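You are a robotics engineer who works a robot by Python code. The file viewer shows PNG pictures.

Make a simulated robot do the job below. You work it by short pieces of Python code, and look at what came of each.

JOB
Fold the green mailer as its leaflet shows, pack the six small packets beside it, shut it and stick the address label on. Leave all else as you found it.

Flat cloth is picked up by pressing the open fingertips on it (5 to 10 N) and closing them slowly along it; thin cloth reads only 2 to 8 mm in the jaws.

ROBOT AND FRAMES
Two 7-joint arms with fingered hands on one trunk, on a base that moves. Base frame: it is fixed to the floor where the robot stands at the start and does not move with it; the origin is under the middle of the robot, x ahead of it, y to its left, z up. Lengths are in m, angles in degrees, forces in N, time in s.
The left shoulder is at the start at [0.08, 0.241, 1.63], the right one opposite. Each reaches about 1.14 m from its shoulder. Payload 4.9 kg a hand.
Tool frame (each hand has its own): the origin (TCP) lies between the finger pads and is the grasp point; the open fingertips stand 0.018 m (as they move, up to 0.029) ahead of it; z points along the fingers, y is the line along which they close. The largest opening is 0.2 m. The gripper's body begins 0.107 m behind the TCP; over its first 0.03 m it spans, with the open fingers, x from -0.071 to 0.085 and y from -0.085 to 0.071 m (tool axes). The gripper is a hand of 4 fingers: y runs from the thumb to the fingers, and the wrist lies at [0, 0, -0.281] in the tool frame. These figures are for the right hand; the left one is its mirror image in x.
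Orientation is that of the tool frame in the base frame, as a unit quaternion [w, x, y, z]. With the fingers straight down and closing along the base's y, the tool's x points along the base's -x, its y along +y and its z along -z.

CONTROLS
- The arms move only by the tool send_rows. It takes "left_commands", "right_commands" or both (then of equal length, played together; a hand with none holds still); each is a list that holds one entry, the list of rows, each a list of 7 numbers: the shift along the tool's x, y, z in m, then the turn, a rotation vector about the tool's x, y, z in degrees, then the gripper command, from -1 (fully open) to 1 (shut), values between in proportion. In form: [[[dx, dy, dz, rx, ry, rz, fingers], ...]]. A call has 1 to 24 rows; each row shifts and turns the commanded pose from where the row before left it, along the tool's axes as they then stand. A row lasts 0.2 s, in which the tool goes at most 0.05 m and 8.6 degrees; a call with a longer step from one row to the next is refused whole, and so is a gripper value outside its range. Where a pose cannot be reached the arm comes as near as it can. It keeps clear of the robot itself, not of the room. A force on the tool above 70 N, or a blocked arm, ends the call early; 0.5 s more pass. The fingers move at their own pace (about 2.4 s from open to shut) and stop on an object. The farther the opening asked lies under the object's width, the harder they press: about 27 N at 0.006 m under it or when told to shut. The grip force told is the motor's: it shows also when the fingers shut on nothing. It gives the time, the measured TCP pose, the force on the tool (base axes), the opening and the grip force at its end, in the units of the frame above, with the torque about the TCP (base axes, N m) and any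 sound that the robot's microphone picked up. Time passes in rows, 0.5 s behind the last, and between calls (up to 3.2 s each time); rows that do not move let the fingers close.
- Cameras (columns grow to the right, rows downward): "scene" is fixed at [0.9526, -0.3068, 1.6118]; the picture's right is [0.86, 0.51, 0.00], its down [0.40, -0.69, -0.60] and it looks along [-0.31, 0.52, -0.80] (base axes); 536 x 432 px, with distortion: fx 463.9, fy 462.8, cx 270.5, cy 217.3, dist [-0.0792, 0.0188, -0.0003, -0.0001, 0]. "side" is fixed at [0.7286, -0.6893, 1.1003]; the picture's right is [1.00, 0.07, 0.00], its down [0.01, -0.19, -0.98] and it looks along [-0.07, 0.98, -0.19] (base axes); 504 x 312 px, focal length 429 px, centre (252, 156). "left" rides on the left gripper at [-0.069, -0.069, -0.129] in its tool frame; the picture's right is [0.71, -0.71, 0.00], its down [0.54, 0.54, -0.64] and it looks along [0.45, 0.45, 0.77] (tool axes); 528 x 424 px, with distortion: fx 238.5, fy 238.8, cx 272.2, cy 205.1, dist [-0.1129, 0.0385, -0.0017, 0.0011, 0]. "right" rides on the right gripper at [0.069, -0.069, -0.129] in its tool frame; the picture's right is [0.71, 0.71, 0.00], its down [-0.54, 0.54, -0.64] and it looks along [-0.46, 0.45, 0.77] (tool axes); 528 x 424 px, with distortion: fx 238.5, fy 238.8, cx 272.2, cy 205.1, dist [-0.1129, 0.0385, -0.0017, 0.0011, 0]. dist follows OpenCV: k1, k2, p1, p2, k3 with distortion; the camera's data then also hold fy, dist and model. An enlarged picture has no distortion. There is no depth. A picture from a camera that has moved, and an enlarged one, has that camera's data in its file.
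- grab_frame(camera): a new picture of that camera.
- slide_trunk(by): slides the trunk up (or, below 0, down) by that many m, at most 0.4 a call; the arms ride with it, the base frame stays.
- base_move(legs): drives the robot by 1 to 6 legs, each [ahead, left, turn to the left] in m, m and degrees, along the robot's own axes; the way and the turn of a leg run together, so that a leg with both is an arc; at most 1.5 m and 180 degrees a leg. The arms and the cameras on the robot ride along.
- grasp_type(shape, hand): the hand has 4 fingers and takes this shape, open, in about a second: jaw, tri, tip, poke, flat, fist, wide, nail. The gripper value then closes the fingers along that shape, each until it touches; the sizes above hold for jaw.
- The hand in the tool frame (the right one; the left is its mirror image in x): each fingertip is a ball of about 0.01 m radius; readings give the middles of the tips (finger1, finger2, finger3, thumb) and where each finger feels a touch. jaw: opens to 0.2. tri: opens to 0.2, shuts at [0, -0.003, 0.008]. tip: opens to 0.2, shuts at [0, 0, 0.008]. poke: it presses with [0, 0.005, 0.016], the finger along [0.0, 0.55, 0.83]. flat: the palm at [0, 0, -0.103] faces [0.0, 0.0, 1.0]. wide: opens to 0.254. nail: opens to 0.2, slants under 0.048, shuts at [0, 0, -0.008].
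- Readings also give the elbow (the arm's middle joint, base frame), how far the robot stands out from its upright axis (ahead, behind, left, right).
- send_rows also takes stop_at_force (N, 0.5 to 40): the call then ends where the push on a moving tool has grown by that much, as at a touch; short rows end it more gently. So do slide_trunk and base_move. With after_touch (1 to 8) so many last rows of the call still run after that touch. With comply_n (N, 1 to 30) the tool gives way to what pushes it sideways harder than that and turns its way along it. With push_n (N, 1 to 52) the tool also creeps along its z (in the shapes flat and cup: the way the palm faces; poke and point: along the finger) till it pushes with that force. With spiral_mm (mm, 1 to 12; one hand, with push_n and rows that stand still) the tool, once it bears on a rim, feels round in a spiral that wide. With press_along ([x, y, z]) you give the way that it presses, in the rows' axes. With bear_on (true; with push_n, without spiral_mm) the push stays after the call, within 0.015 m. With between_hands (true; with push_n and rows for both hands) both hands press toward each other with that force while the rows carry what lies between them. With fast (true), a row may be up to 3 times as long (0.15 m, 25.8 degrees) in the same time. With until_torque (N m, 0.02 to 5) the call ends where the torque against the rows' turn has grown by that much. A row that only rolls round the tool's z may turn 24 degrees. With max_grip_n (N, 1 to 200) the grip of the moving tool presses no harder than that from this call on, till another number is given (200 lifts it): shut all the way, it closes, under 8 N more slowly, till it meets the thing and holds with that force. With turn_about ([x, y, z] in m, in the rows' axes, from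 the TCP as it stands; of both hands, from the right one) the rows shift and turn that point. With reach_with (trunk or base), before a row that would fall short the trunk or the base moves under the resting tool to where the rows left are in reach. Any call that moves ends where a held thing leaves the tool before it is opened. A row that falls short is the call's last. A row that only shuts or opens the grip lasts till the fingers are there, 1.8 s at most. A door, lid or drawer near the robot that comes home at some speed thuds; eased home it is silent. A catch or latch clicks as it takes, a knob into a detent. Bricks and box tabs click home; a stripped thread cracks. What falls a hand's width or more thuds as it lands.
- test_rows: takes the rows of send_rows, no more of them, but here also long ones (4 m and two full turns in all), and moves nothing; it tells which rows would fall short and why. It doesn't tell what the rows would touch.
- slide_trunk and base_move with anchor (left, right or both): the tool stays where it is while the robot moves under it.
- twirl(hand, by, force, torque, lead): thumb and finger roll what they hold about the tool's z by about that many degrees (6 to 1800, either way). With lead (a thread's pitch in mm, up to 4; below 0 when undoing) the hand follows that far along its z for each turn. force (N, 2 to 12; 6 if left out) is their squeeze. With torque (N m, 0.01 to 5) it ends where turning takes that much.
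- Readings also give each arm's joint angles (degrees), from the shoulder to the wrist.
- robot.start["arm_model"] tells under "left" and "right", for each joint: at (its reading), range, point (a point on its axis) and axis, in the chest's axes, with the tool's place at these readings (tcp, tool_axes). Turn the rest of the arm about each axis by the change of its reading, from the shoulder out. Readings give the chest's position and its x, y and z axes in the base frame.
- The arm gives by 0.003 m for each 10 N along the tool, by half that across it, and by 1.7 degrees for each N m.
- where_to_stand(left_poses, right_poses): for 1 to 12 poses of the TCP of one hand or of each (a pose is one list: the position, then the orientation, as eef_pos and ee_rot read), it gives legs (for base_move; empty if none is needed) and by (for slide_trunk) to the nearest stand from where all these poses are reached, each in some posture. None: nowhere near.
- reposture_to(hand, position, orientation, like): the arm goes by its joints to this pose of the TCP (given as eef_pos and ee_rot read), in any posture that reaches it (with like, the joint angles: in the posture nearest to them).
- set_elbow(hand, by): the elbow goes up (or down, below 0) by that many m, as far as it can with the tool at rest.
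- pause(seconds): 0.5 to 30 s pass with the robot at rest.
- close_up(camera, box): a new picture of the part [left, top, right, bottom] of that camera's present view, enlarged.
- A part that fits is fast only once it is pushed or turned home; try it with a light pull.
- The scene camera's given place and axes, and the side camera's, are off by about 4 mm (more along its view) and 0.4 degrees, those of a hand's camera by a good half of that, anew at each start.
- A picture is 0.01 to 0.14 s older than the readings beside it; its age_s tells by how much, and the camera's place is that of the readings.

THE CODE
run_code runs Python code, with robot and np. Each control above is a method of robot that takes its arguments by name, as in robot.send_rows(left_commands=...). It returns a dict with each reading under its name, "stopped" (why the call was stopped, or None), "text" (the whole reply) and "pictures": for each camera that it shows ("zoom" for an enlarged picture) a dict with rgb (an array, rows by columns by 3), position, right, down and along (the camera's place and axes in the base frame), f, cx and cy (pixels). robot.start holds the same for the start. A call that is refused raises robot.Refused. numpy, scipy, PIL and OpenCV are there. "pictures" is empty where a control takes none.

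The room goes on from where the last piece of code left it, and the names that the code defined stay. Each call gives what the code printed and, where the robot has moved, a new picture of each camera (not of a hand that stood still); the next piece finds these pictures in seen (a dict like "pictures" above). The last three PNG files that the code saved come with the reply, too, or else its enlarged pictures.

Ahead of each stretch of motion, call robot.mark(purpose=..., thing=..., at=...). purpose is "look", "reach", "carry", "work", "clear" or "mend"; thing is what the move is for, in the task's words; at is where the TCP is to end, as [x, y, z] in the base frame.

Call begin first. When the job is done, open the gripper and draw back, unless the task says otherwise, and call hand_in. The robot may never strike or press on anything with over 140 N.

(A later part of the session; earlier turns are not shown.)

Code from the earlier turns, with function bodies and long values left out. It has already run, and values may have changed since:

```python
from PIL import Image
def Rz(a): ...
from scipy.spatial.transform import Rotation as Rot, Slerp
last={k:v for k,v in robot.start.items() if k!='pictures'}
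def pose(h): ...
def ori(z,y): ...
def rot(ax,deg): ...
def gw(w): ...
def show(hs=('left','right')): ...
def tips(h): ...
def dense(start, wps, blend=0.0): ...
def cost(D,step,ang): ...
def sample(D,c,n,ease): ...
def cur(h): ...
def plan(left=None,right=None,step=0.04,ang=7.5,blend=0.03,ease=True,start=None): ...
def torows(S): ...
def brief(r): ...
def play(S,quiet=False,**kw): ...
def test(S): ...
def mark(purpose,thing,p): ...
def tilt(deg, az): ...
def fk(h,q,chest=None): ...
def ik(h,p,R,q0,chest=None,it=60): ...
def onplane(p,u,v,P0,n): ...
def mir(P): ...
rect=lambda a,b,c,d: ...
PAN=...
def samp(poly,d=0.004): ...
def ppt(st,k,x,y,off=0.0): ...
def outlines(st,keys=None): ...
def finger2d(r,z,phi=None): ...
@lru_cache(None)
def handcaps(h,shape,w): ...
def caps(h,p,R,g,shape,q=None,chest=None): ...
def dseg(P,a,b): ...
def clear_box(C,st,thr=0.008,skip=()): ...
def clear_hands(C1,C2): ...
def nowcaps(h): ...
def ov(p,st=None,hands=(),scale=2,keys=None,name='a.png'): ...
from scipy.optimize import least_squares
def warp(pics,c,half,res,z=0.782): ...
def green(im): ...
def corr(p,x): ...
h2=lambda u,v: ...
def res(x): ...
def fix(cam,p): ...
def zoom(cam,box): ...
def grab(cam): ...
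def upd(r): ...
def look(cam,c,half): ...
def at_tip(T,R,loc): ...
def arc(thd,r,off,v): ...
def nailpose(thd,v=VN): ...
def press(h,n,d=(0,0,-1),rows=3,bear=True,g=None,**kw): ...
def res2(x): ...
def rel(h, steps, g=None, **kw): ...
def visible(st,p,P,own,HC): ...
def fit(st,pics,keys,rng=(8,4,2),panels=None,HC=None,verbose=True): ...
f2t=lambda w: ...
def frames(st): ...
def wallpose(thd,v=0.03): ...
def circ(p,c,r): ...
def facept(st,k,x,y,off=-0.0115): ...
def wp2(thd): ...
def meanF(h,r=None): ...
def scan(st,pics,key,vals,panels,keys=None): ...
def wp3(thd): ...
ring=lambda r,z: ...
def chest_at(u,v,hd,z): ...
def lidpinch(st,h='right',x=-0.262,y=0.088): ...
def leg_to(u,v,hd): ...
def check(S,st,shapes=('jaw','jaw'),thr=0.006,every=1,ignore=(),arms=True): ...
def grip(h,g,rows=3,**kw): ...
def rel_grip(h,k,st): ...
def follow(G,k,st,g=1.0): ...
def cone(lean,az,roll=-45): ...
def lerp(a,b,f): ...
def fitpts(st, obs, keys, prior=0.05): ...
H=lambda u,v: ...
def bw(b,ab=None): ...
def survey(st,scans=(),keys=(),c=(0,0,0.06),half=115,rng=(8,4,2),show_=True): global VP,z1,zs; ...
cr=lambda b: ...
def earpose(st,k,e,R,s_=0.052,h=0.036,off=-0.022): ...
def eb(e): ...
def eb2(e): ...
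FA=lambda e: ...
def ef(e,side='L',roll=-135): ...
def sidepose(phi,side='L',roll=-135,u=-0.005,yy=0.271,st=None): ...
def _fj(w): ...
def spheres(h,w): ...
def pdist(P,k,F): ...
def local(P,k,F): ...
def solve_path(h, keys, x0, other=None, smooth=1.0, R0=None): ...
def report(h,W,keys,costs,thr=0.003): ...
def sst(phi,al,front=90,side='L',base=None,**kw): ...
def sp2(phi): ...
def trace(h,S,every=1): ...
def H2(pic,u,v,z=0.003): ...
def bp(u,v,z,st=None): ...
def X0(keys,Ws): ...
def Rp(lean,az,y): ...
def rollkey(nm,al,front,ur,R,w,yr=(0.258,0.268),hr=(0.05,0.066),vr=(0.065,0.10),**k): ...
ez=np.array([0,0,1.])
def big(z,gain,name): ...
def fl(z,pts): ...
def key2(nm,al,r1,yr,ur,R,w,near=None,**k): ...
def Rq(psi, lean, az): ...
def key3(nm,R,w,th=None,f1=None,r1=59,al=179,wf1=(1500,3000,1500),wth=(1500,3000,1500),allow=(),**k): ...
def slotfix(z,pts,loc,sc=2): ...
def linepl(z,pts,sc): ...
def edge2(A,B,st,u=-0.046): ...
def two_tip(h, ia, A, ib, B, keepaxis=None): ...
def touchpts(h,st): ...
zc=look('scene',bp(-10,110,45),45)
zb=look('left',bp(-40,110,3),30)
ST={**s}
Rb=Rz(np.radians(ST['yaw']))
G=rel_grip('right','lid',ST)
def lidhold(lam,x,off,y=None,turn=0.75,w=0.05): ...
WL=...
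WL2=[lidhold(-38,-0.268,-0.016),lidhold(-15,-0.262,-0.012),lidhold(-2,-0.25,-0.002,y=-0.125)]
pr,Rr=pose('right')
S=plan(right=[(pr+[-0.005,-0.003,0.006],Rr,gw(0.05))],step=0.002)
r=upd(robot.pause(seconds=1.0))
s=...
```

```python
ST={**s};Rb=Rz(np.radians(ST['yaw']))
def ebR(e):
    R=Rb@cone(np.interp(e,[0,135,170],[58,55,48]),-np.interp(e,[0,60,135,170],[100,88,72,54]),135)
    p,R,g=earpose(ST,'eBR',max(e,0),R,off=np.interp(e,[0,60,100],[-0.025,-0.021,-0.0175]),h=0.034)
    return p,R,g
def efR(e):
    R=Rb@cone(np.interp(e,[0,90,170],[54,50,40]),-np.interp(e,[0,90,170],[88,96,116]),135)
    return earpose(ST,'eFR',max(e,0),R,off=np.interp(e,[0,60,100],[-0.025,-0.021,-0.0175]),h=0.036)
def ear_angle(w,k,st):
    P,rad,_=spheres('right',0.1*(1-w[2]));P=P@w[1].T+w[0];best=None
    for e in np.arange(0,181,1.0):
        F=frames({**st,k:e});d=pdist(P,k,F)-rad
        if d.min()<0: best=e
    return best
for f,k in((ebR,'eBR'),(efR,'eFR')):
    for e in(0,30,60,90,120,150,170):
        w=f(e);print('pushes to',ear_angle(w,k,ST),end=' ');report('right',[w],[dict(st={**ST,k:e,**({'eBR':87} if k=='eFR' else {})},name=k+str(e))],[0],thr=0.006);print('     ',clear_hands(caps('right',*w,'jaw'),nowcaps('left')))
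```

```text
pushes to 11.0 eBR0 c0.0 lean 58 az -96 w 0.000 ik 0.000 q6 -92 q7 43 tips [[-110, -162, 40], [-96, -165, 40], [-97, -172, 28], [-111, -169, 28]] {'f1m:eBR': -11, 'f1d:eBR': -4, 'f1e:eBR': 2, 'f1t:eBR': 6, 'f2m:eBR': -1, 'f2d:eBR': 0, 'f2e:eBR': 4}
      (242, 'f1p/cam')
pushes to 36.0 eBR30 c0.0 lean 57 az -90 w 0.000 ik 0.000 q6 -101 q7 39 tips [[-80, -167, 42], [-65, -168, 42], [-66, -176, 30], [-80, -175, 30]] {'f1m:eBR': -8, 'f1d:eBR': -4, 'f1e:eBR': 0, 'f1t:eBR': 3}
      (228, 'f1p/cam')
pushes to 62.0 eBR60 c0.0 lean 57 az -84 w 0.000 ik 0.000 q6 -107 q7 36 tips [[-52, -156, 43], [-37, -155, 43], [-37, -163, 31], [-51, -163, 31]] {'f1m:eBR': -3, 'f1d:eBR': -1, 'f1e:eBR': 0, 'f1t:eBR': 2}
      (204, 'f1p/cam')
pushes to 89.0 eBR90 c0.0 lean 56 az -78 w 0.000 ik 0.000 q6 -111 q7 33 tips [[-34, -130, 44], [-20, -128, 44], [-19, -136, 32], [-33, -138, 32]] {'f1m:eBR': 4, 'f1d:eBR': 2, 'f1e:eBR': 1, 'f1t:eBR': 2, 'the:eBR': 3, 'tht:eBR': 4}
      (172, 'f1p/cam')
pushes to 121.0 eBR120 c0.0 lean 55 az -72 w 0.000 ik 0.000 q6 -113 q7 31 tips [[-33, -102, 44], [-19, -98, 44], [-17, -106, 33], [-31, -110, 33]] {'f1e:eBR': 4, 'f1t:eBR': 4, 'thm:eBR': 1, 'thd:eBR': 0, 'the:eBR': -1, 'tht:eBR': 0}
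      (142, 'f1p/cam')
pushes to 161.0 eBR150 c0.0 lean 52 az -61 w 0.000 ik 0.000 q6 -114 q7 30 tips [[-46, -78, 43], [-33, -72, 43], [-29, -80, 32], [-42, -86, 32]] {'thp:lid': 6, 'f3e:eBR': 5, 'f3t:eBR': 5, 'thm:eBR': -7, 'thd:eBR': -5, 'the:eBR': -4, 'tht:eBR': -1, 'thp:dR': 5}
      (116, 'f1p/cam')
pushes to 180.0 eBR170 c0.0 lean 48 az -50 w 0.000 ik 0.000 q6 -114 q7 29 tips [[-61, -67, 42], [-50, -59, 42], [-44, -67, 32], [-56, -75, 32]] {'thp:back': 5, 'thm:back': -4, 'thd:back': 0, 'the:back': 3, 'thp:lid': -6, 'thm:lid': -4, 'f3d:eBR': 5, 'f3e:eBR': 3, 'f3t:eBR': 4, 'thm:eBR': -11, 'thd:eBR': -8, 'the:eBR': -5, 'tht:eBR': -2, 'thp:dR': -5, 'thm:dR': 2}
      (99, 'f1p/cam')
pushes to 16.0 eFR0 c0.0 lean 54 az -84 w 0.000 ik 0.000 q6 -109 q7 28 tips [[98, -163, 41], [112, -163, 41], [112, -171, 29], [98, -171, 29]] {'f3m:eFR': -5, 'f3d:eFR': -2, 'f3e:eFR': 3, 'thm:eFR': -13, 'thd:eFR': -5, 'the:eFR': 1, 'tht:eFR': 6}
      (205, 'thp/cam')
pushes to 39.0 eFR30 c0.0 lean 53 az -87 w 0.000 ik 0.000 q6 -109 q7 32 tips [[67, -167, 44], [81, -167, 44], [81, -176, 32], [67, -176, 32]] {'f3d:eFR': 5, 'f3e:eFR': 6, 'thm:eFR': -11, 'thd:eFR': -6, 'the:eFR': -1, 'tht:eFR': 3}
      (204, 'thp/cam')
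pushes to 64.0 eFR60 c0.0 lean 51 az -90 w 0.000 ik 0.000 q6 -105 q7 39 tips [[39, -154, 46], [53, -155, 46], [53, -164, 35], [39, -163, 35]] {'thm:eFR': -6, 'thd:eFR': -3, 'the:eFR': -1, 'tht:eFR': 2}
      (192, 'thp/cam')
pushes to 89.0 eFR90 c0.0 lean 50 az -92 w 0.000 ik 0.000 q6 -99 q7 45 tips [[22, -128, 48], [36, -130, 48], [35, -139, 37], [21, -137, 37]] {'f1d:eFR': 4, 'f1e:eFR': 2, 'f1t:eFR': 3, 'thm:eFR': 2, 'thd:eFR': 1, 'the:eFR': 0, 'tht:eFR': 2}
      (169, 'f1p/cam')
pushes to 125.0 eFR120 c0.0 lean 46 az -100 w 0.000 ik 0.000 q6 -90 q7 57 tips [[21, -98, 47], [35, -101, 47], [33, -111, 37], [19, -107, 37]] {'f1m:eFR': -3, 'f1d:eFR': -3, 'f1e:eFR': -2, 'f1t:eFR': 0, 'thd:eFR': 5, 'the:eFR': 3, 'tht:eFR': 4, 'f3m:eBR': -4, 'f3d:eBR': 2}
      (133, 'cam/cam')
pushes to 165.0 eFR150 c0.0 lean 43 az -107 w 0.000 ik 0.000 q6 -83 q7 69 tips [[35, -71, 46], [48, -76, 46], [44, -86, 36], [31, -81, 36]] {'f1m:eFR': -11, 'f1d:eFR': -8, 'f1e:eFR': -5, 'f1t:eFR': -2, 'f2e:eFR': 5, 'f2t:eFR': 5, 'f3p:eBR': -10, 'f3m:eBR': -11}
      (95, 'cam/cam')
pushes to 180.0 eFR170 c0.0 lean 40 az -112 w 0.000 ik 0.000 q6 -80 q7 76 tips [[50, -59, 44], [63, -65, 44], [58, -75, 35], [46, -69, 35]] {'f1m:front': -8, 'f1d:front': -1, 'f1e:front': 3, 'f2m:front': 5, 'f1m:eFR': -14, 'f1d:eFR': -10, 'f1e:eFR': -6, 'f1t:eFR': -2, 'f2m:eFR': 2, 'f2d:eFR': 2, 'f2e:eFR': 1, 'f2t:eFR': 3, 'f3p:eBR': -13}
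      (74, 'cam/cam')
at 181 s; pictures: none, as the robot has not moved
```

```python
from scipy.optimize import brentq
def touchpose(h,st,k,R,x,y,side=-1,w=0.0,gap=0.0):
    # hand at orientation R, tips' middle over (x,y) of panel k, slid along the panel's normal until it just touches
    P,rad,_=spheres(h,w);F=frames(st);n=F[k][0][:,2]*side;p0=ppt(st,k,x,y,0)-0.008*R[:,2];PR=P@R.T
    o=0.07
    while o>0 and (pdist(PR+p0+o*n,k,F)-rad).min()>gap:o-=0.0005
    return p0+o*n,R,gw(w)
def ebR(e,gap=0.0):
    R=Rb@cone(np.interp(e,[0,90,135,170],[60,55,46,40]),-np.interp(e,[0,60,135,170],[108,92,70,42]),135)
    return touchpose('right',{**ST,'eBR':e},'eBR',R,-(0.077+np.interp(e,[0,120,170],[0.034,0.038,0.044])),-(0.115+np.interp(e,[0,120,170],[0.05,0.05,0.056])),gap=gap)
def efR(e,gap=0.0):
    R=Rb@cone(np.interp(e,[0,90,135,170],[56,44,34,32]),-np.interp(e,[0,60,135,170],[78,88,106,140]),135)
    return touchpose('right',{**ST,'eFR':e},'eFR',R,0.077+np.interp(e,[0,120,170],[0.036,0.04,0.046]),-(0.115+np.interp(e,[0,120,170],[0.05,0.05,0.056])),gap=gap)
for f,k in((ebR,'eBR'),(efR,'eFR')):
    for e in(0,30,60,90,120,145,170):
        w=f(e);report('right',[w],[dict(st={**ST,k:e,**({'eBR':87} if k=='eFR' else {})},name=k+str(e))],[0],thr=0.005);print('     ',clear_hands(caps('right',*w,'jaw'),nowcaps('left')))
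```

```text
eBR0 c0.0 lean 60 az -104 w 0.000 ik 0.000 q6 -82 q7 45 tips [[-119, -159, 40], [-106, -164, 40], [-108, -171, 27], [-122, -166, 27]] {'f1m:eBR': 0}
      (250, 'f1m/cam')
eBR30 c0.0 lean 58 az -96 w 0.000 ik 0.000 q6 -94 q7 42 tips [[-85, -168, 42], [-71, -170, 42], [-73, -178, 30], [-87, -175, 30]] {'f1m:eBR': 0, 'f1d:eBR': 3}
      (235, 'f1m/cam')
eBR60 c0.0 lean 57 az -88 w 0.000 ik 0.000 q6 -103 q7 39 tips [[-54, -155, 45], [-39, -155, 45], [-40, -163, 33], [-54, -163, 33]] {'f1m:eBR': 0, 'f1d:eBR': 1, 'f1e:eBR': 1, 'f1t:eBR': 4}
      (206, 'f1p/cam')
eBR90 c0.0 lean 55 az -80 w 0.000 ik 0.000 q6 -109 q7 35 tips [[-37, -129, 47], [-23, -128, 47], [-22, -136, 35], [-36, -137, 35]] {'f1m:eBR': 3, 'f1d:eBR': 1, 'f1e:eBR': 0, 'f1t:eBR': 1, 'thd:eBR': 5, 'the:eBR': 2, 'tht:eBR': 3}
      (170, 'f1p/cam')
eBR120 c0.0 lean 49 az -71 w 0.000 ik 0.000 q6 -113 q7 33 tips [[-34, -104, 48], [-21, -100, 48], [-18, -109, 37], [-32, -113, 37]] {'f1e:eBR': 4, 'f1t:eBR': 5, 'thm:eBR': 0, 'thd:eBR': 0, 'the:eBR': 0, 'tht:eBR': 1}
      (135, 'f1p/cam')
eBR145 c0.0 lean 44 az -58 w 0.000 ik 0.000 q6 -114 q7 32 tips [[-37, -85, 50], [-25, -78, 50], [-20, -87, 40], [-32, -94, 40]] {'thm:eBR': 0, 'thd:eBR': 2, 'the:eBR': 4}
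      (106, 'f1p/cam')
eBR170 c0.0 lean 40 az -38 w 0.000 ik 0.000 q6 -114 q7 28 tips [[-51, -66, 52], [-41, -56, 52], [-33, -63, 43], [-43, -74, 43]] {'thm:eBR': 0, 'thd:eBR': 3}
      (66, 'palm/cam')
eFR0 c0.0 lean 56 az -74 w 0.000 ik 0.000 q6 -112 q7 20 tips [[111, -163, 40], [125, -160, 40], [127, -167, 28], [113, -170, 28]] {'thm:eFR': 0}
      (211, 'f1d/f1p')
eFR30 c0.0 lean 52 az -79 w 0.000 ik 0.000 q6 -112 q7 27 tips [[76, -171, 44], [90, -169, 44], [91, -178, 32], [77, -180, 32]] {'thm:eFR': 0, 'thd:eFR': 5}
      (210, 'thm/cam')
eFR60 c0.0 lean 48 az -84 w 0.000 ik 0.000 q6 -110 q7 35 tips [[43, -158, 47], [57, -158, 47], [58, -167, 37], [43, -167, 37]] {'thm:eFR': 0, 'thd:eFR': 2, 'the:eFR': 4}
      (191, 'f1p/cam')
eFR90 c0.0 lean 44 az -92 w 0.000 ik 0.000 q6 -101 q7 48 tips [[24, -128, 50], [38, -130, 50], [37, -140, 40], [23, -138, 40]] {'f1m:eFR': 4, 'f1d:eFR': 2, 'f1e:eFR': 2, 'f1t:eFR': 3, 'thm:eFR': 0, 'thd:eFR': 0, 'the:eFR': 0, 'tht:eFR': 2}
      (156, 'cam/cam')
eFR120 c0.0 lean 37 az -99 w 0.000 ik 0.000 q6 -95 q7 61 tips [[20, -105, 51], [33, -108, 51], [31, -119, 42], [17, -116, 42]] {'f1m:eFR': 0, 'f1d:eFR': 2, 'f1e:eFR': 4, 'f3m:eBR': 2, 'f3d:eBR': 2}
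      (115, 'cam/cam')
eFR145 c0.0 lean 33 az -112 w 0.000 ik 0.000 q6 -87 q7 80 tips [[23, -80, 53], [36, -86, 53], [31, -97, 45], [18, -90, 45]] {'f1m:eFR': 0, 'f1d:eFR': 3, 'f3p:eBR': -8, 'f3m:eBR': -14}
      (82, 'cam/cam')
eFR170 c0.0 lean 32 az -136 w 0.000 ik 0.000 q6 -77 q7 111 tips [[43, -56, 55], [52, -67, 55], [43, -74, 47], [34, -63, 47]] {'palm:lid': -4, 'f1m:eFR': 0, 'f1d:eFR': 3, 'palm:dR': -4}
      (57, 'cam/cam')
at 181 s; pictures: none, as the robot has not moved
```

```python
pr,Rr=pose('right');print(local(pr,'base',frames(ST)))
e0=ebR(0,gap=0.006)
pre=[(bp(-78,-160,118),Rr,gw(0.05)),(bp(-85,-215,100),Rb@cone(68,-96,132),gw(0.04)),(bp(-118,-205,60),Rb@cone(62,-104,135),1.0),e0]
fold=[ebR(e) for e in(10,30,50,70,90,110,128,145,158,171)]
S1=plan(right=pre,step=0.03,ang=7,blend=0.012);check(S1,ST,thr=0.005,arms=True)
S=plan(right=pre+fold,step=0.02,ang=7,blend=0.006);print(len(S['right']))
for i in range(0,len(S['right']),23): 
    pass
print(robot.test_rows(right_commands=[torows(S)['right_commands'][0][:24]])['text'][:400])
```

```text
[-0.0777 -0.0887  0.1243]
0 ('right', {'f3d:lid': 5, 'f3t:lid': 5})
1 ('right', {'f3d:lid': 5, 'f3d:dR': 5})
2 ('right', {'f3d:dR': 5})
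25
every row is in reach
right fingertips at the last pose, as now bent (base frame): [[0.529, 0.443, 0.842], [0.565, 0.431, 0.81], [0.548, 0.385, 0.811], [0.513, 0.397, 0.842]]
at 181 s; pictures: scene, side
```

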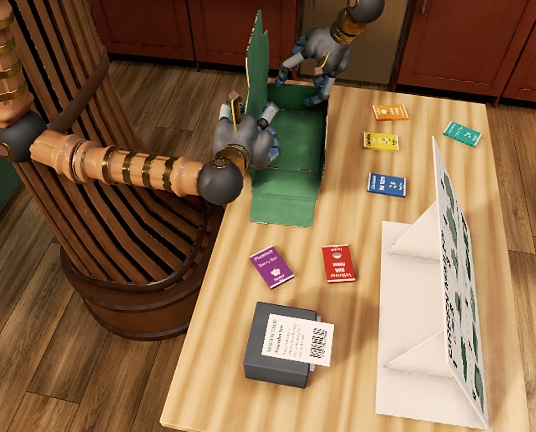

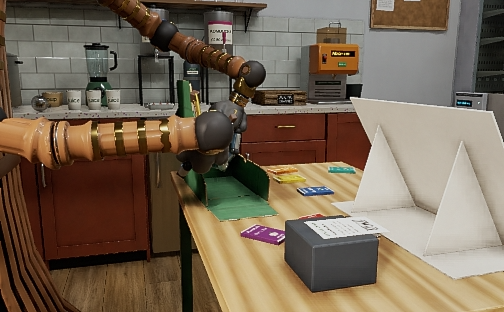

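```python
mark('reach','back right ear of the mailer',e0[0])
play(S1,quiet=True)
S=plan(right=fold[:7],step=0.014,ang=6,blend=0.004)
mark('work','back right ear of the mailer',fold[6][0])
r=play(S);show();touchpts('right',ST)
s=survey({**s,'eBR':128},scans=[('eBR',np.arange(100,150,2.0),['eBR'])],keys=('x','y','yaw','front','back','lid','eBR'),rng=(6,3,2))
```

```text
t 187.1 stopped: None | left_still pressing with: 35 | left_touch: [[-0.0466, 0.0038, 0.009], -, -, [0.0003, -0.0686, 0.0162]] | right joints allow a turn about the tool's z of: [140.0, -200.0]
left p [0.0123 0.1854 0.0746] z [-0.47  0.12 -0.87] y [ 0.73  0.6  -0.32] F [ 1.1 -0.2 33.8] w 0.1024 gf 5.1 jaw
   q [41.2, 62.3, -108.2, 90.8, 80.9, -95.7, 92.1] elbow [-0.09   0.466  0.454]
right p [-0.0027 -0.0681  0.0488] z [-0.26  0.69 -0.67] y [ 0.84 -0.19 -0.52] F [ 0.3 -0.3 -0.5] w 0.0 gf 27.1 jaw
   q [-26.1, 3.7, 30.3, 94.4, 44.8, -113.4, 32.6] elbow [-0.35  -0.232  0.224]
eBR best 126.0 score 0.08 median 0.053
{'x': 15.3, 'y': 41.0, 'yaw': 4.9, 'front': 85.7, 'back': 87.8, 'lid': -1.6, 'eBR': 127.1} n 844 med 0.64
at 187 s; pictures: scene, right, side, a.png
```

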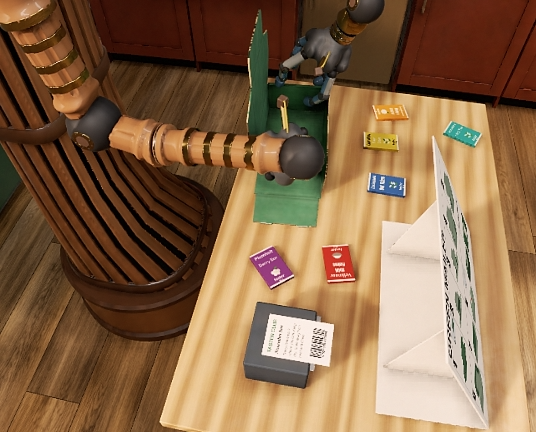

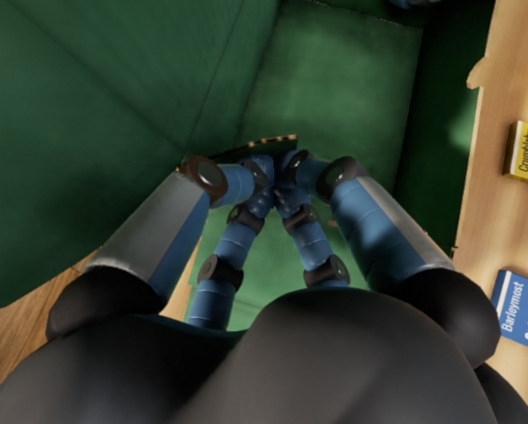

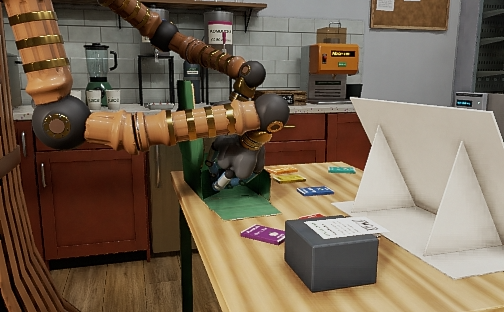

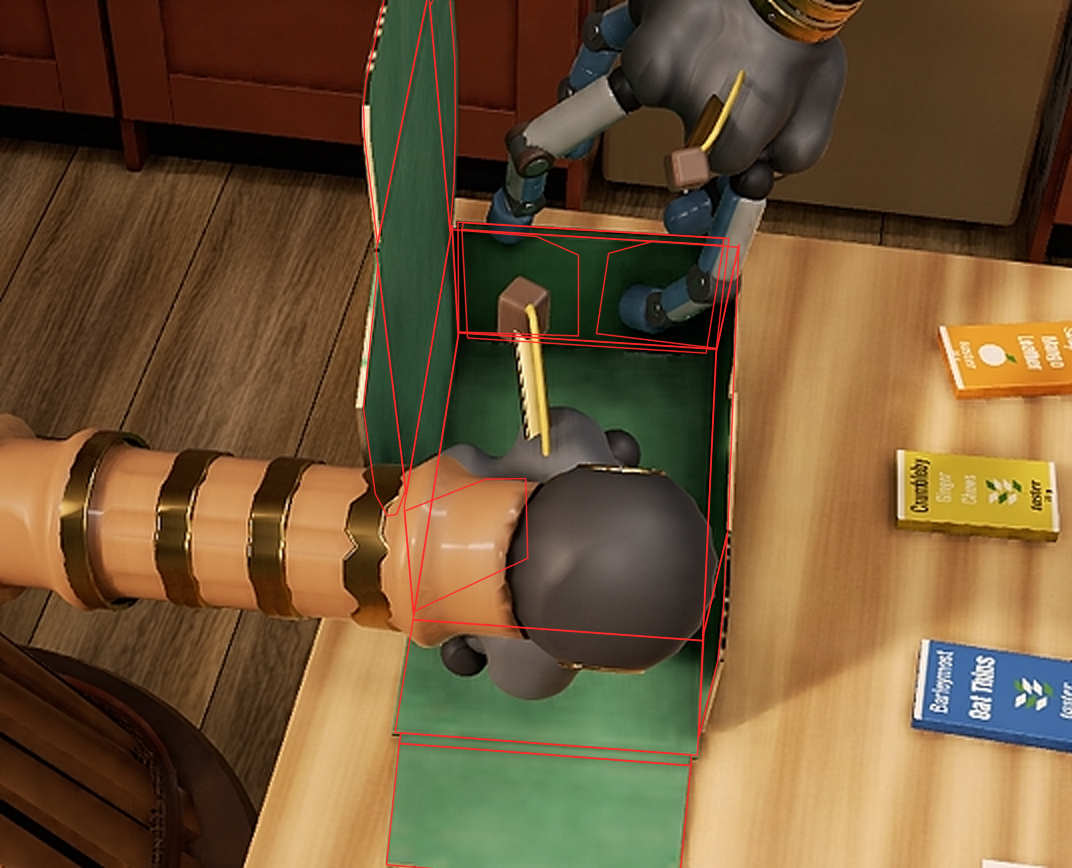

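```python
ST={**s};Rb=Rz(np.radians(ST['yaw']))
fold2=[ebR(e) for e in(145,158,171)]
S=plan(right=fold2,step=0.01,ang=6,blend=0.003);check(S,{**ST,'eBR':171},thr=0.012,ignore=('eBR',));test(S)
def efR(e,gap=0.0):
    R=Rb@cone(np.interp(e,[0,90,135,170],[56,42,22,25]),-np.interp(e,[0,60,135,170],[80,88,98,152]),np.interp(e,[120,170],[135,90]))
    return touchpose('right',{**ST,'eFR':e},'eFR',R,0.077+np.interp(e,[0,120,170],[0.036,0.046,0.052]),-(0.115+np.interp(e,[0,120,170],[0.05,0.05,0.056])),gap=gap)
for e in(0,30,60,90,110,130,145,158,171):
    w=efR(e);report('right',[w],[dict(st={**ST,'eFR':e,'eBR':86},name='eFR'+str(e))],[0],thr=0.005);print('     ',clear_hands(caps('right',*w,'jaw'),nowcaps('left')))
```

```text
0 ('right', {'thp:dR': 6, 'thm:dR': 8})
1 ('right', {'thp:dR': 7, 'thm:dR': 9})
2 ('right', {'thp:dR': 9, 'thm:dR': 9})
3 ('right', {'thp:lid': 9, 'thp:dR': 9})
4 ('right', {'thp:lid': 9, 'thp:dR': 9})
5 ('right', {'thp:lid': 9, 'thm:lid': 9, 'thp:dR': 9, 'thm:dR': 9})
6 ('right', {'thm:back': 8, 'thd:back': 9, 'thp:lid': 6, 'thm:lid': 8, 'thd:lid': 9, 'thp:dR': 8, 'thm:dR': 9})
7 ('right', {'thm:back': 6, 'thd:back': 7, 'thp:lid': 5, 'thm:lid': 6, 'thd:lid': 8, 'thp:dR': 7, 'thm:dR': 9})
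every row is in reach
right fingertips at the last pose, as now bent (base frame): [[0.54, 0.424, 0.831], [0.55, 0.421, 0.822], [0.546, 0.409, 0.822], [0.537, 0.411, 0.832]]
eFR0 c0.0 lean 56 az -75 w 0.000 ik 0.000 q6 -111 q7 19 tips [[111, -162, 40], [125, -160, 40], [126, -168, 29], [112, -170, 29]] {'thm:eFR': 0}
      (208, 'thd/f1p')
eFR30 c0.0 lean 51 az -79 w 0.000 ik 0.000 q6 -113 q7 25 tips [[76, -171, 45], [90, -169, 45], [91, -178, 34], [76, -180, 34]] {'thm:eFR': 0, 'thd:eFR': 5}
      (206, 'thm/cam')
eFR60 c0.0 lean 47 az -83 w 0.000 ik 0.000 q6 -110 q7 34 tips [[43, -158, 50], [57, -157, 50], [57, -167, 40], [43, -168, 40]] {'thm:eFR': 0, 'thd:eFR': 2, 'the:eFR': 4}
      (187, 'f1p/cam')
eFR90 c0.0 lean 42 az -87 w 0.000 ik 0.000 q6 -105 q7 45 tips [[24, -128, 53], [38, -128, 53], [37, -139, 44], [23, -139, 44]] {'f1m:eFR': 1, 'f1d:eFR': 1, 'f1e:eFR': 0, 'f1t:eFR': 2, 'thm:eFR': 1, 'thd:eFR': 0, 'the:eFR': 0, 'tht:eFR': 2}
      (147, 'cam/cam')
eFR110 c0.0 lean 33 az -90 w 0.000 ik 0.000 q6 -103 q7 53 tips [[18, -116, 55], [32, -117, 55], [31, -129, 47], [17, -128, 47]] {'f1m:eFR': 0, 'f1d:eFR': 2, 'f1e:eFR': 5, 'thm:eBR': 3, 'thd:eBR': 5}
      (112, 'cam/cam')
eFR130 c0.0 lean 24 az -92 w 0.000 ik 0.000 q6 -103 q7 52 tips [[12, -102, 56], [26, -102, 56], [27, -115, 51], [13, -115, 50]] {'f1m:eFR': 0, 'f3m:eBR': 1, 'f3d:eBR': -1, 'f3e:eBR': 4}
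      (76, 'cam/cam')
eFR145 c0.0 lean 23 az -109 w 0.000 ik 0.000 q6 -97 q7 58 tips [[17, -83, 56], [31, -84, 58], [31, -97, 53], [17, -97, 51]] {'f1m:eFR': 0, 'f1d:eFR': 4, 'f3m:eBR': -9}
      (56, 'cam/cam')
eFR158 c0.0 lean 24 az -129 w 0.000 ik 0.000 q6 -89 q7 70 tips [[29, -67, 56], [42, -70, 59], [40, -83, 55], [27, -80, 51]] {'f1m:eFR': 0, 'f1d:eFR': 0, 'f1e:eFR': 4, 'f3p:eBR': -3, 'f3m:eBR': -1}
      (34, 'cam/cam')
eFR171 c0.0 lean 25 az -147 w 0.000 ik 0.000 q6 -84 q7 81 tips [[42, -55, 56], [55, -60, 60], [51, -73, 56], [39, -68, 52]] {'wrist:tuck': -6, 'f1m:eFR': 3, 'f1d:eFR': 0, 'f1e:eFR': 3}
      (11, 'cam/cam')
at 187 s; pictures: scene, side
```

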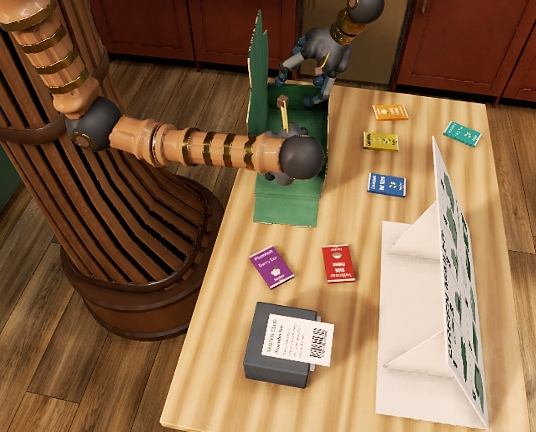

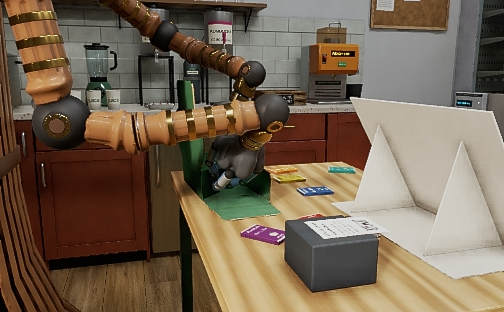

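```python
mark('work','back right ear of the mailer',fold2[-1][0])
r=play(S);show(['right']);touchpts('right',ST)
zr=grab('right');s2=scan({**s,'eBR':170},[zr],'eBR',np.arange(150,180,1.0),['eBR']);Image.fromarray(zr['rgb']).save('b.png')
f0=efR(0,gap=0.007)
back=[ebR(145),ebR(115),ebR(88,gap=0.003),(bp(0,-175,52),Rb@cone(54,-82,135),1.0),(bp(55,-218,48),Rb@cone(56,-80,135),1.0),(bp(112,-205,42),f0[1],1.0),f0]
S=plan(right=back,step=0.028,ang=7.5,blend=0.01);check(S,{**ST,'eBR':86},thr=0.004,ignore=('eBR',));test(S)
mark('reach','front right ear of the mailer',f0[0])
r=play(S);show(['right'])
s=survey({**s,'eBR':86},scans=[('eBR',np.arange(70,105,1.0),['eBR'])],keys=('x','y','yaw','front','back','lid','eBR'),rng=(6,3,2))
```

```text
t 189.6 stopped: None | left_still pressing with: 35 | left_touch: [[-0.0453, 0.004, 0.0083], -, -, [0.0002, -0.0686, 0.0159]] | right joints allow a turn about the tool's z of: [140.0, -210.0]
right p [-0.0177 -0.0285  0.0516] z [-0.51  0.38 -0.77] y [ 0.86  0.23 -0.46] F [-0.1 -0.6  0. ] w 0.0 gf 26.9 jaw
   q [29.8, 17.2, -52.1, 87.7, 51.4, -115.2, 26.6] elbow [-0.26  -0.292  0.251]
eBR best 167.0 score 0.07 median 0.033
12 ('right', {'f1d:eFR': 2, 'f1t:eFR': 3})
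13 ('right', {'thd:eFR': 4})
14 ('right', {'thm:eFR': 4})
every row is in reach
right fingertips at the last pose, as now bent (base frame): [[0.742, 0.4, 0.821], [0.747, 0.394, 0.809], [0.736, 0.387, 0.809], [0.732, 0.392, 0.821]]
t 193.2 stopped: None | left_still pressing with: 35 | left_touch: [[-0.0464, 0.004, 0.0092], -, -, [0.0008, -0.0683, 0.0155]] | right joints allow a turn about the tool's z of: [140.0, -200.0]
right p [ 0.1553 -0.1211  0.039 ] z [-0.22  0.8  -0.56] y [ 0.78 -0.2  -0.59] F [ 0.4 -0.1 -0.4] w 0.0 gf 27.1 jaw
   q [29.5, 28.5, -36.2, 58.4, 70.5, -97.1, 30.8] elbow [-0.191 -0.342  0.292]
eBR best 84.0 score 0.124 median 0.078
{'x': 15.4, 'y': 40.4, 'yaw': 4.9, 'front': 85.4, 'back': 87.6, 'lid': -1.5, 'eBR': 84.6} n 1155 med 0.55
at 193 s; pictures: scene, right, side, b.png, a.png
```

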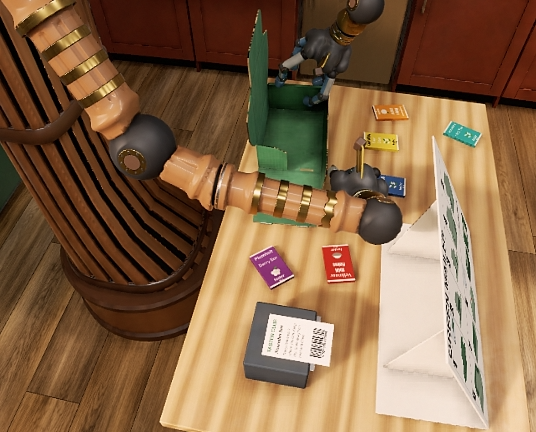

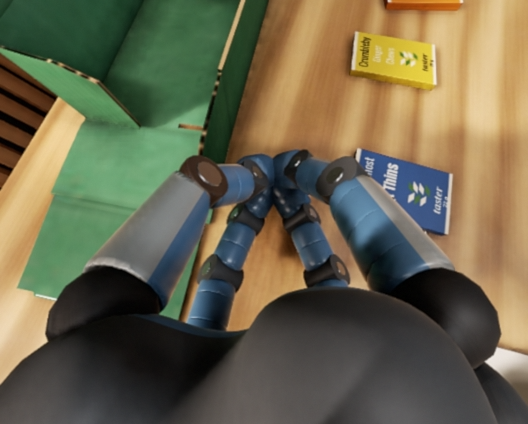

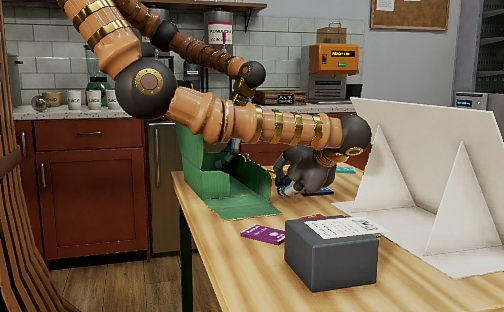

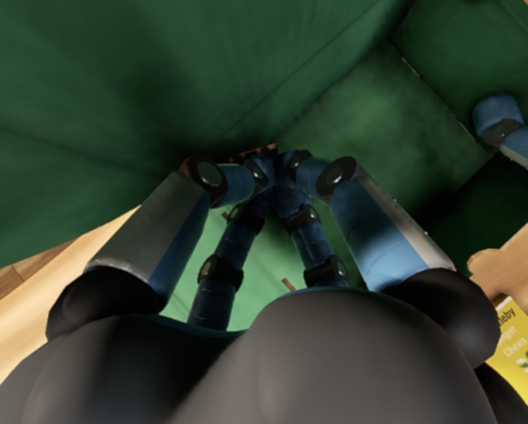

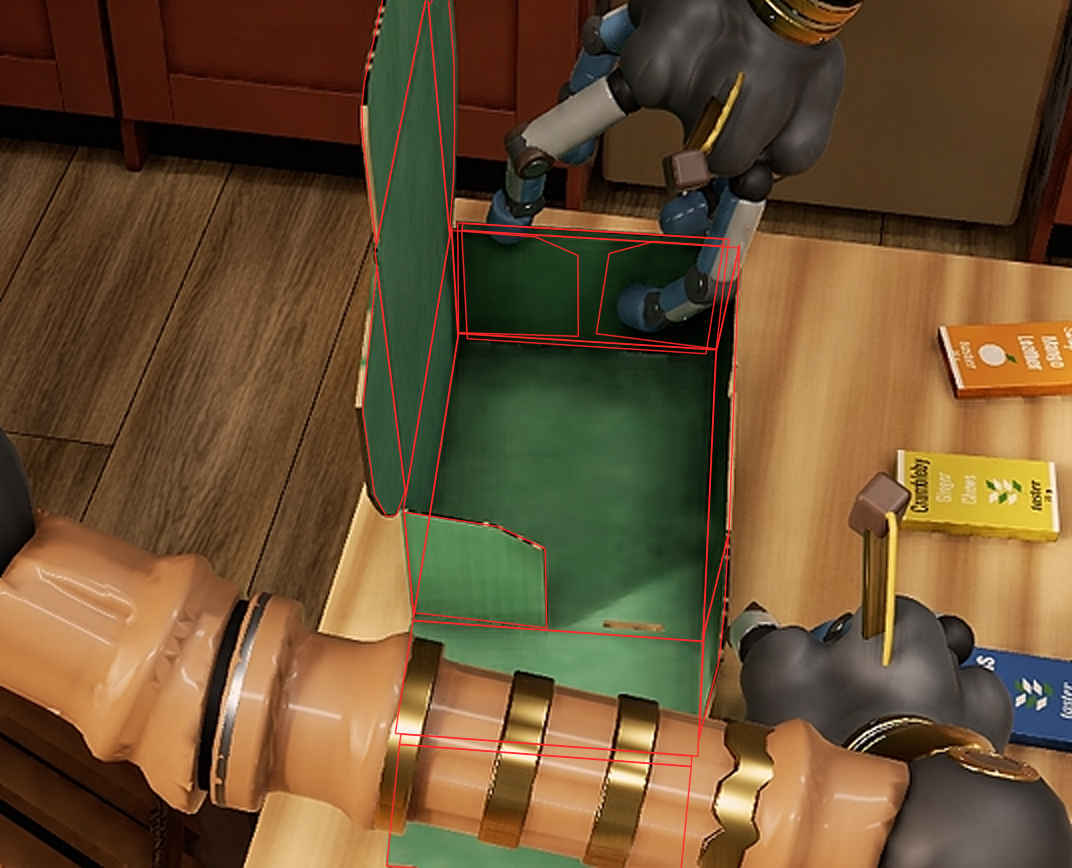

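```python
ST={**s};Rb=Rz(np.radians(ST['yaw']))
def opt_touch(h,st,k,R0,p0,side=-1,w=0.0,other=None,wr=4,margin=0.005,om=0.025,smin=None,ignore=(),wp=30):
    F=frames(st);P0,rad,_=spheres(h,w)
    OS=None if other is None else np.array([[*(a+t*(b-a)),r] for nm,a,b,r in other for t in(0,0.5,1)])
    def rs(x):
        R=Rot.from_rotvec(x[3:]).as_matrix()@R0;P=P0@R.T+x[:3];r=[]
        d=pdist(P,k,F)-rad;r.append(-0.0005*np.log(np.exp(-d/0.0005).sum())*3000)
        for pn in PAN:
            if pn!=k and pn not in ignore:r.append(np.linalg.norm(np.maximum(0,margin-(pdist(P,pn,F)-rad)))*1000)
        r.append(np.linalg.norm(np.maximum(0,0.008-(P[:,2]-rad)))*1000)
        if OS is not None:r.append(np.linalg.norm(np.maximum(0,om-(np.linalg.norm(P[:,None]-OS[None,:,:3],axis=2)-rad[:,None]-OS[None,:,3]).min(1)))*1000)
        return np.r_[r,x[3:]*wr,(x[:3]-p0)*wp]
    x=least_squares(rs,np.r_[p0,0,0,0],x_scale=[0.01]*3+[0.1]*3).x
    return x[:3],Rot.from_rotvec(x[3:]).as_matrix()@R0,gw(w)
def efR0(e,gap=0.0):
    R=Rb@cone(np.interp(e,[0,90,135,170],[56,44,30,30]),-np.interp(e,[0,60,135,170],[80,88,98,128]),135)
    return touchpose('right',{**ST,'eFR':e},'eFR',R,0.077+np.interp(e,[0,120,170],[0.036,0.052,0.06]),-(0.115+np.interp(e,[0,120,170],[0.05,0.05,0.056])),gap=gap)
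EF={}
for e in(10,30,50,70,90,110,128,143,156,168):
    w=efR0(e);st={**ST,'eFR':e}
    if e>=110: w=opt_touch('right',st,'eFR',w[1],w[0],other=nowcaps('left'),wp=120,wr=6)
    EF[e]=w;report('right',[w],[dict(st=st,name='eFR'+str(e))],[0],thr=0.005);print('     ',clear_hands(caps('right',*w,'jaw'),nowcaps('left')))
S=plan(right=list(EF.values()),step=0.014,ang=6.5,blend=0.004);print(len(S['right']));test(S)
```

```text
eFR10 c0.0 lean 55 az -76 w 0.000 ik 0.000 q6 -98 q7 33 tips [[99, -167, 42], [113, -165, 42], [114, -173, 31], [100, -176, 31]] {'thm:eFR': 0}
      (210, 'thm/cam')
eFR30 c0.0 lean 52 az -79 w 0.000 ik 0.000 q6 -99 q7 37 tips [[76, -171, 47], [90, -169, 47], [91, -178, 36], [77, -180, 36]] {'thm:eFR': 0, 'thd:eFR': 5}
      (206, 'thm/cam')
eFR50 c0.0 lean 49 az -82 w 0.000 ik 0.000 q6 -101 q7 41 tips [[53, -164, 51], [67, -163, 51], [67, -172, 40], [53, -173, 40]] {'thm:eFR': 0, 'thd:eFR': 2, 'the:eFR': 5}
      (196, 'thm/cam')
eFR70 c0.0 lean 47 az -84 w 0.000 ik 0.000 q6 -101 q7 45 tips [[34, -148, 55], [48, -148, 55], [48, -158, 45], [34, -158, 45]] {'thm:eFR': 1, 'thd:eFR': 0, 'the:eFR': 1, 'tht:eFR': 3}
      (176, 'f1p/cam')
eFR90 c0.0 lean 44 az -87 w 0.000 ik 0.000 q6 -101 q7 49 tips [[24, -128, 58], [38, -129, 58], [38, -139, 48], [24, -138, 48]] {'f1m:eFR': 2, 'f1d:eFR': 1, 'f1e:eFR': 1, 'f1t:eFR': 2, 'thm:eFR': 4, 'thd:eFR': 0, 'the:eFR': 0, 'tht:eFR': 2}
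      (154, 'f1p/cam')
eFR110 c0.0 lean 38 az -90 w 0.000 ik 0.000 q6 -101 q7 54 tips [[20, -114, 61], [34, -115, 61], [33, -126, 52], [19, -125, 52]] {'f1m:eFR': 0, 'f1d:eFR': 1, 'f1e:eFR': 3}
      (126, 'cam/cam')
eFR128 c0.0 lean 32 az -88 w 0.000 ik 0.000 q6 -102 q7 57 tips [[20, -104, 63], [34, -105, 63], [34, -117, 56], [20, -116, 56]] {'f1m:eFR': 0, 'f1d:eFR': 3, 'f3m:eBR': 5}
      (99, 'cam/cam')
eFR143 c0.0 lean 27 az -95 w 0.000 ik 0.000 q6 -101 q7 75 tips [[23, -81, 73], [36, -85, 72], [32, -97, 66], [19, -93, 66]] {'f1m:eFR': 3, 'f1d:eFR': 0, 'f1e:eFR': 4, 'f3m:eBR': 5}
      (70, 'cam/cam')
eFR156 c0.0 lean 29 az -110 w 0.000 ik 0.000 q6 -94 q7 80 tips [[30, -68, 68], [43, -74, 67], [37, -85, 61], [25, -79, 61]] {'f1m:eFR': 1, 'f1d:eFR': 0, 'f1e:eFR': 4, 'f3p:eBR': 5}
      (63, 'cam/cam')
eFR168 c0.0 lean 30 az -121 w 0.000 ik 0.000 q6 -88 q7 89 tips [[41, -57, 68], [53, -65, 68], [45, -75, 61], [34, -67, 61]] {'f1m:eFR': 2, 'f1d:eFR': 0, 'f1e:eFR': 4}
      (58, 'cam/cam')
18
every row is in reach
right fingertips at the last pose, as now bent (base frame): [[0.633, 0.455, 0.848], [0.63, 0.444, 0.841], [0.618, 0.446, 0.841], [0.619, 0.457, 0.848]]
at 193 s; pictures: scene, side
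```

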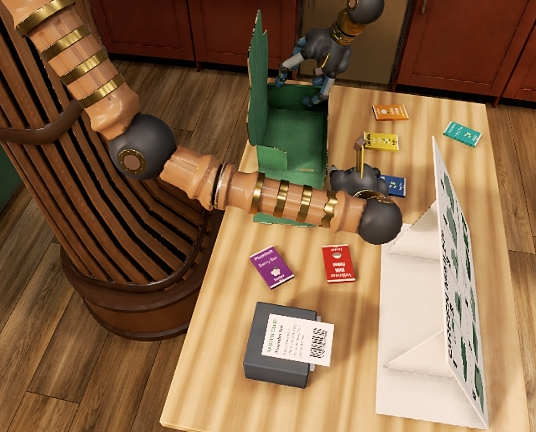

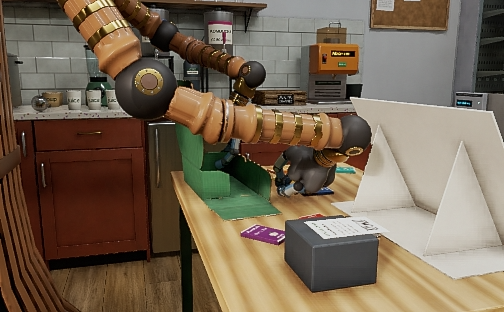

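```python
for e in(128,143,156,168):
    w=efR0(e);st={**ST,'eFR':e};EF[e]=opt_touch('right',st,'eFR',w[1],w[0],other=nowcaps('left'),wp=300,wr=6,margin=0.002)
    report('right',[EF[e]],[dict(st=st,name='eFR'+str(e))],[0],thr=0.004)
S=plan(right=list(EF.values()),step=0.014,ang=6.5,blend=0.004);check(S,{**ST,'eFR':90},thr=0.002,ignore=('eFR',));test(S)
mark('work','front right ear of the mailer',EF[168][0])
r=play(S);show(['right'])
zr=grab('right');s2=scan({**s,'eFR':165},[zr,grab('left')],'eFR',np.arange(140,180,1.0),['eFR']);ov(zr,s2,name='b.png')
```

```text
eFR128 c0.0 lean 32 az -88 w 0.000 ik 0.000 q6 -102 q7 55 tips [[17, -102, 63], [31, -102, 63], [31, -114, 56], [17, -114, 56]] {'f1m:eFR': 0, 'f1d:eFR': 2, 'f3m:eBR': 2, 'f3d:eBR': 3}
eFR143 c0.0 lean 24 az -97 w 0.000 ik 0.000 q6 -101 q7 77 tips [[22, -83, 68], [35, -87, 68], [31, -99, 62], [17, -95, 63]] {'f1m:eFR': 0, 'f1d:eFR': 1, 'f3m:eBR': 2}
eFR156 c0.0 lean 30 az -111 w 0.000 ik 0.000 q6 -92 q7 78 tips [[30, -68, 66], [43, -74, 67], [38, -85, 59], [25, -79, 59]] {'f1m:eFR': 1, 'f1d:eFR': 0, 'f3p:eBR': 2}
eFR168 c0.0 lean 30 az -122 w 0.000 ik 0.000 q6 -88 q7 89 tips [[41, -57, 68], [53, -65, 68], [45, -75, 61], [34, -67, 61]] {'f1m:eFR': 2, 'f1d:eFR': 0, 'f1e:eFR': 4}
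12 ('right', {'f3m:eBR': -3, 'f3d:eBR': -3})
13 ('right', {'f3m:eBR': -5, 'f3d:eBR': -5})
14 ('right', {'f3m:eBR': -1, 'f3d:eBR': 1})
every row is in reach
right fingertips at the last pose, as now bent (base frame): [[0.633, 0.456, 0.848], [0.63, 0.444, 0.841], [0.618, 0.446, 0.841], [0.619, 0.457, 0.848]]
t 197.5 stopped: None | left_still pressing with: 35 | left_touch: [[-0.0467, 0.0039, 0.0079], -, -, [-0.0009, -0.068, 0.0155]] | right joints allow a turn about the tool's z of: [150.0, -260.0]
right p [ 0.0624 -0.0232  0.0716] z [ 0.26  0.43 -0.86] y [ 0.29 -0.89 -0.36] F [-1.3  0.9  0.2] w 0.0 gf 27.2 jaw
   q [32.6, -6.0, -42.8, 113.1, 18.6, -88.0, 88.1] elbow [-0.414 -0.207  0.22 ]
eFR best 166.0 score 0.08 median 0.005
at 197 s; pictures: scene, right, side, b.png
```

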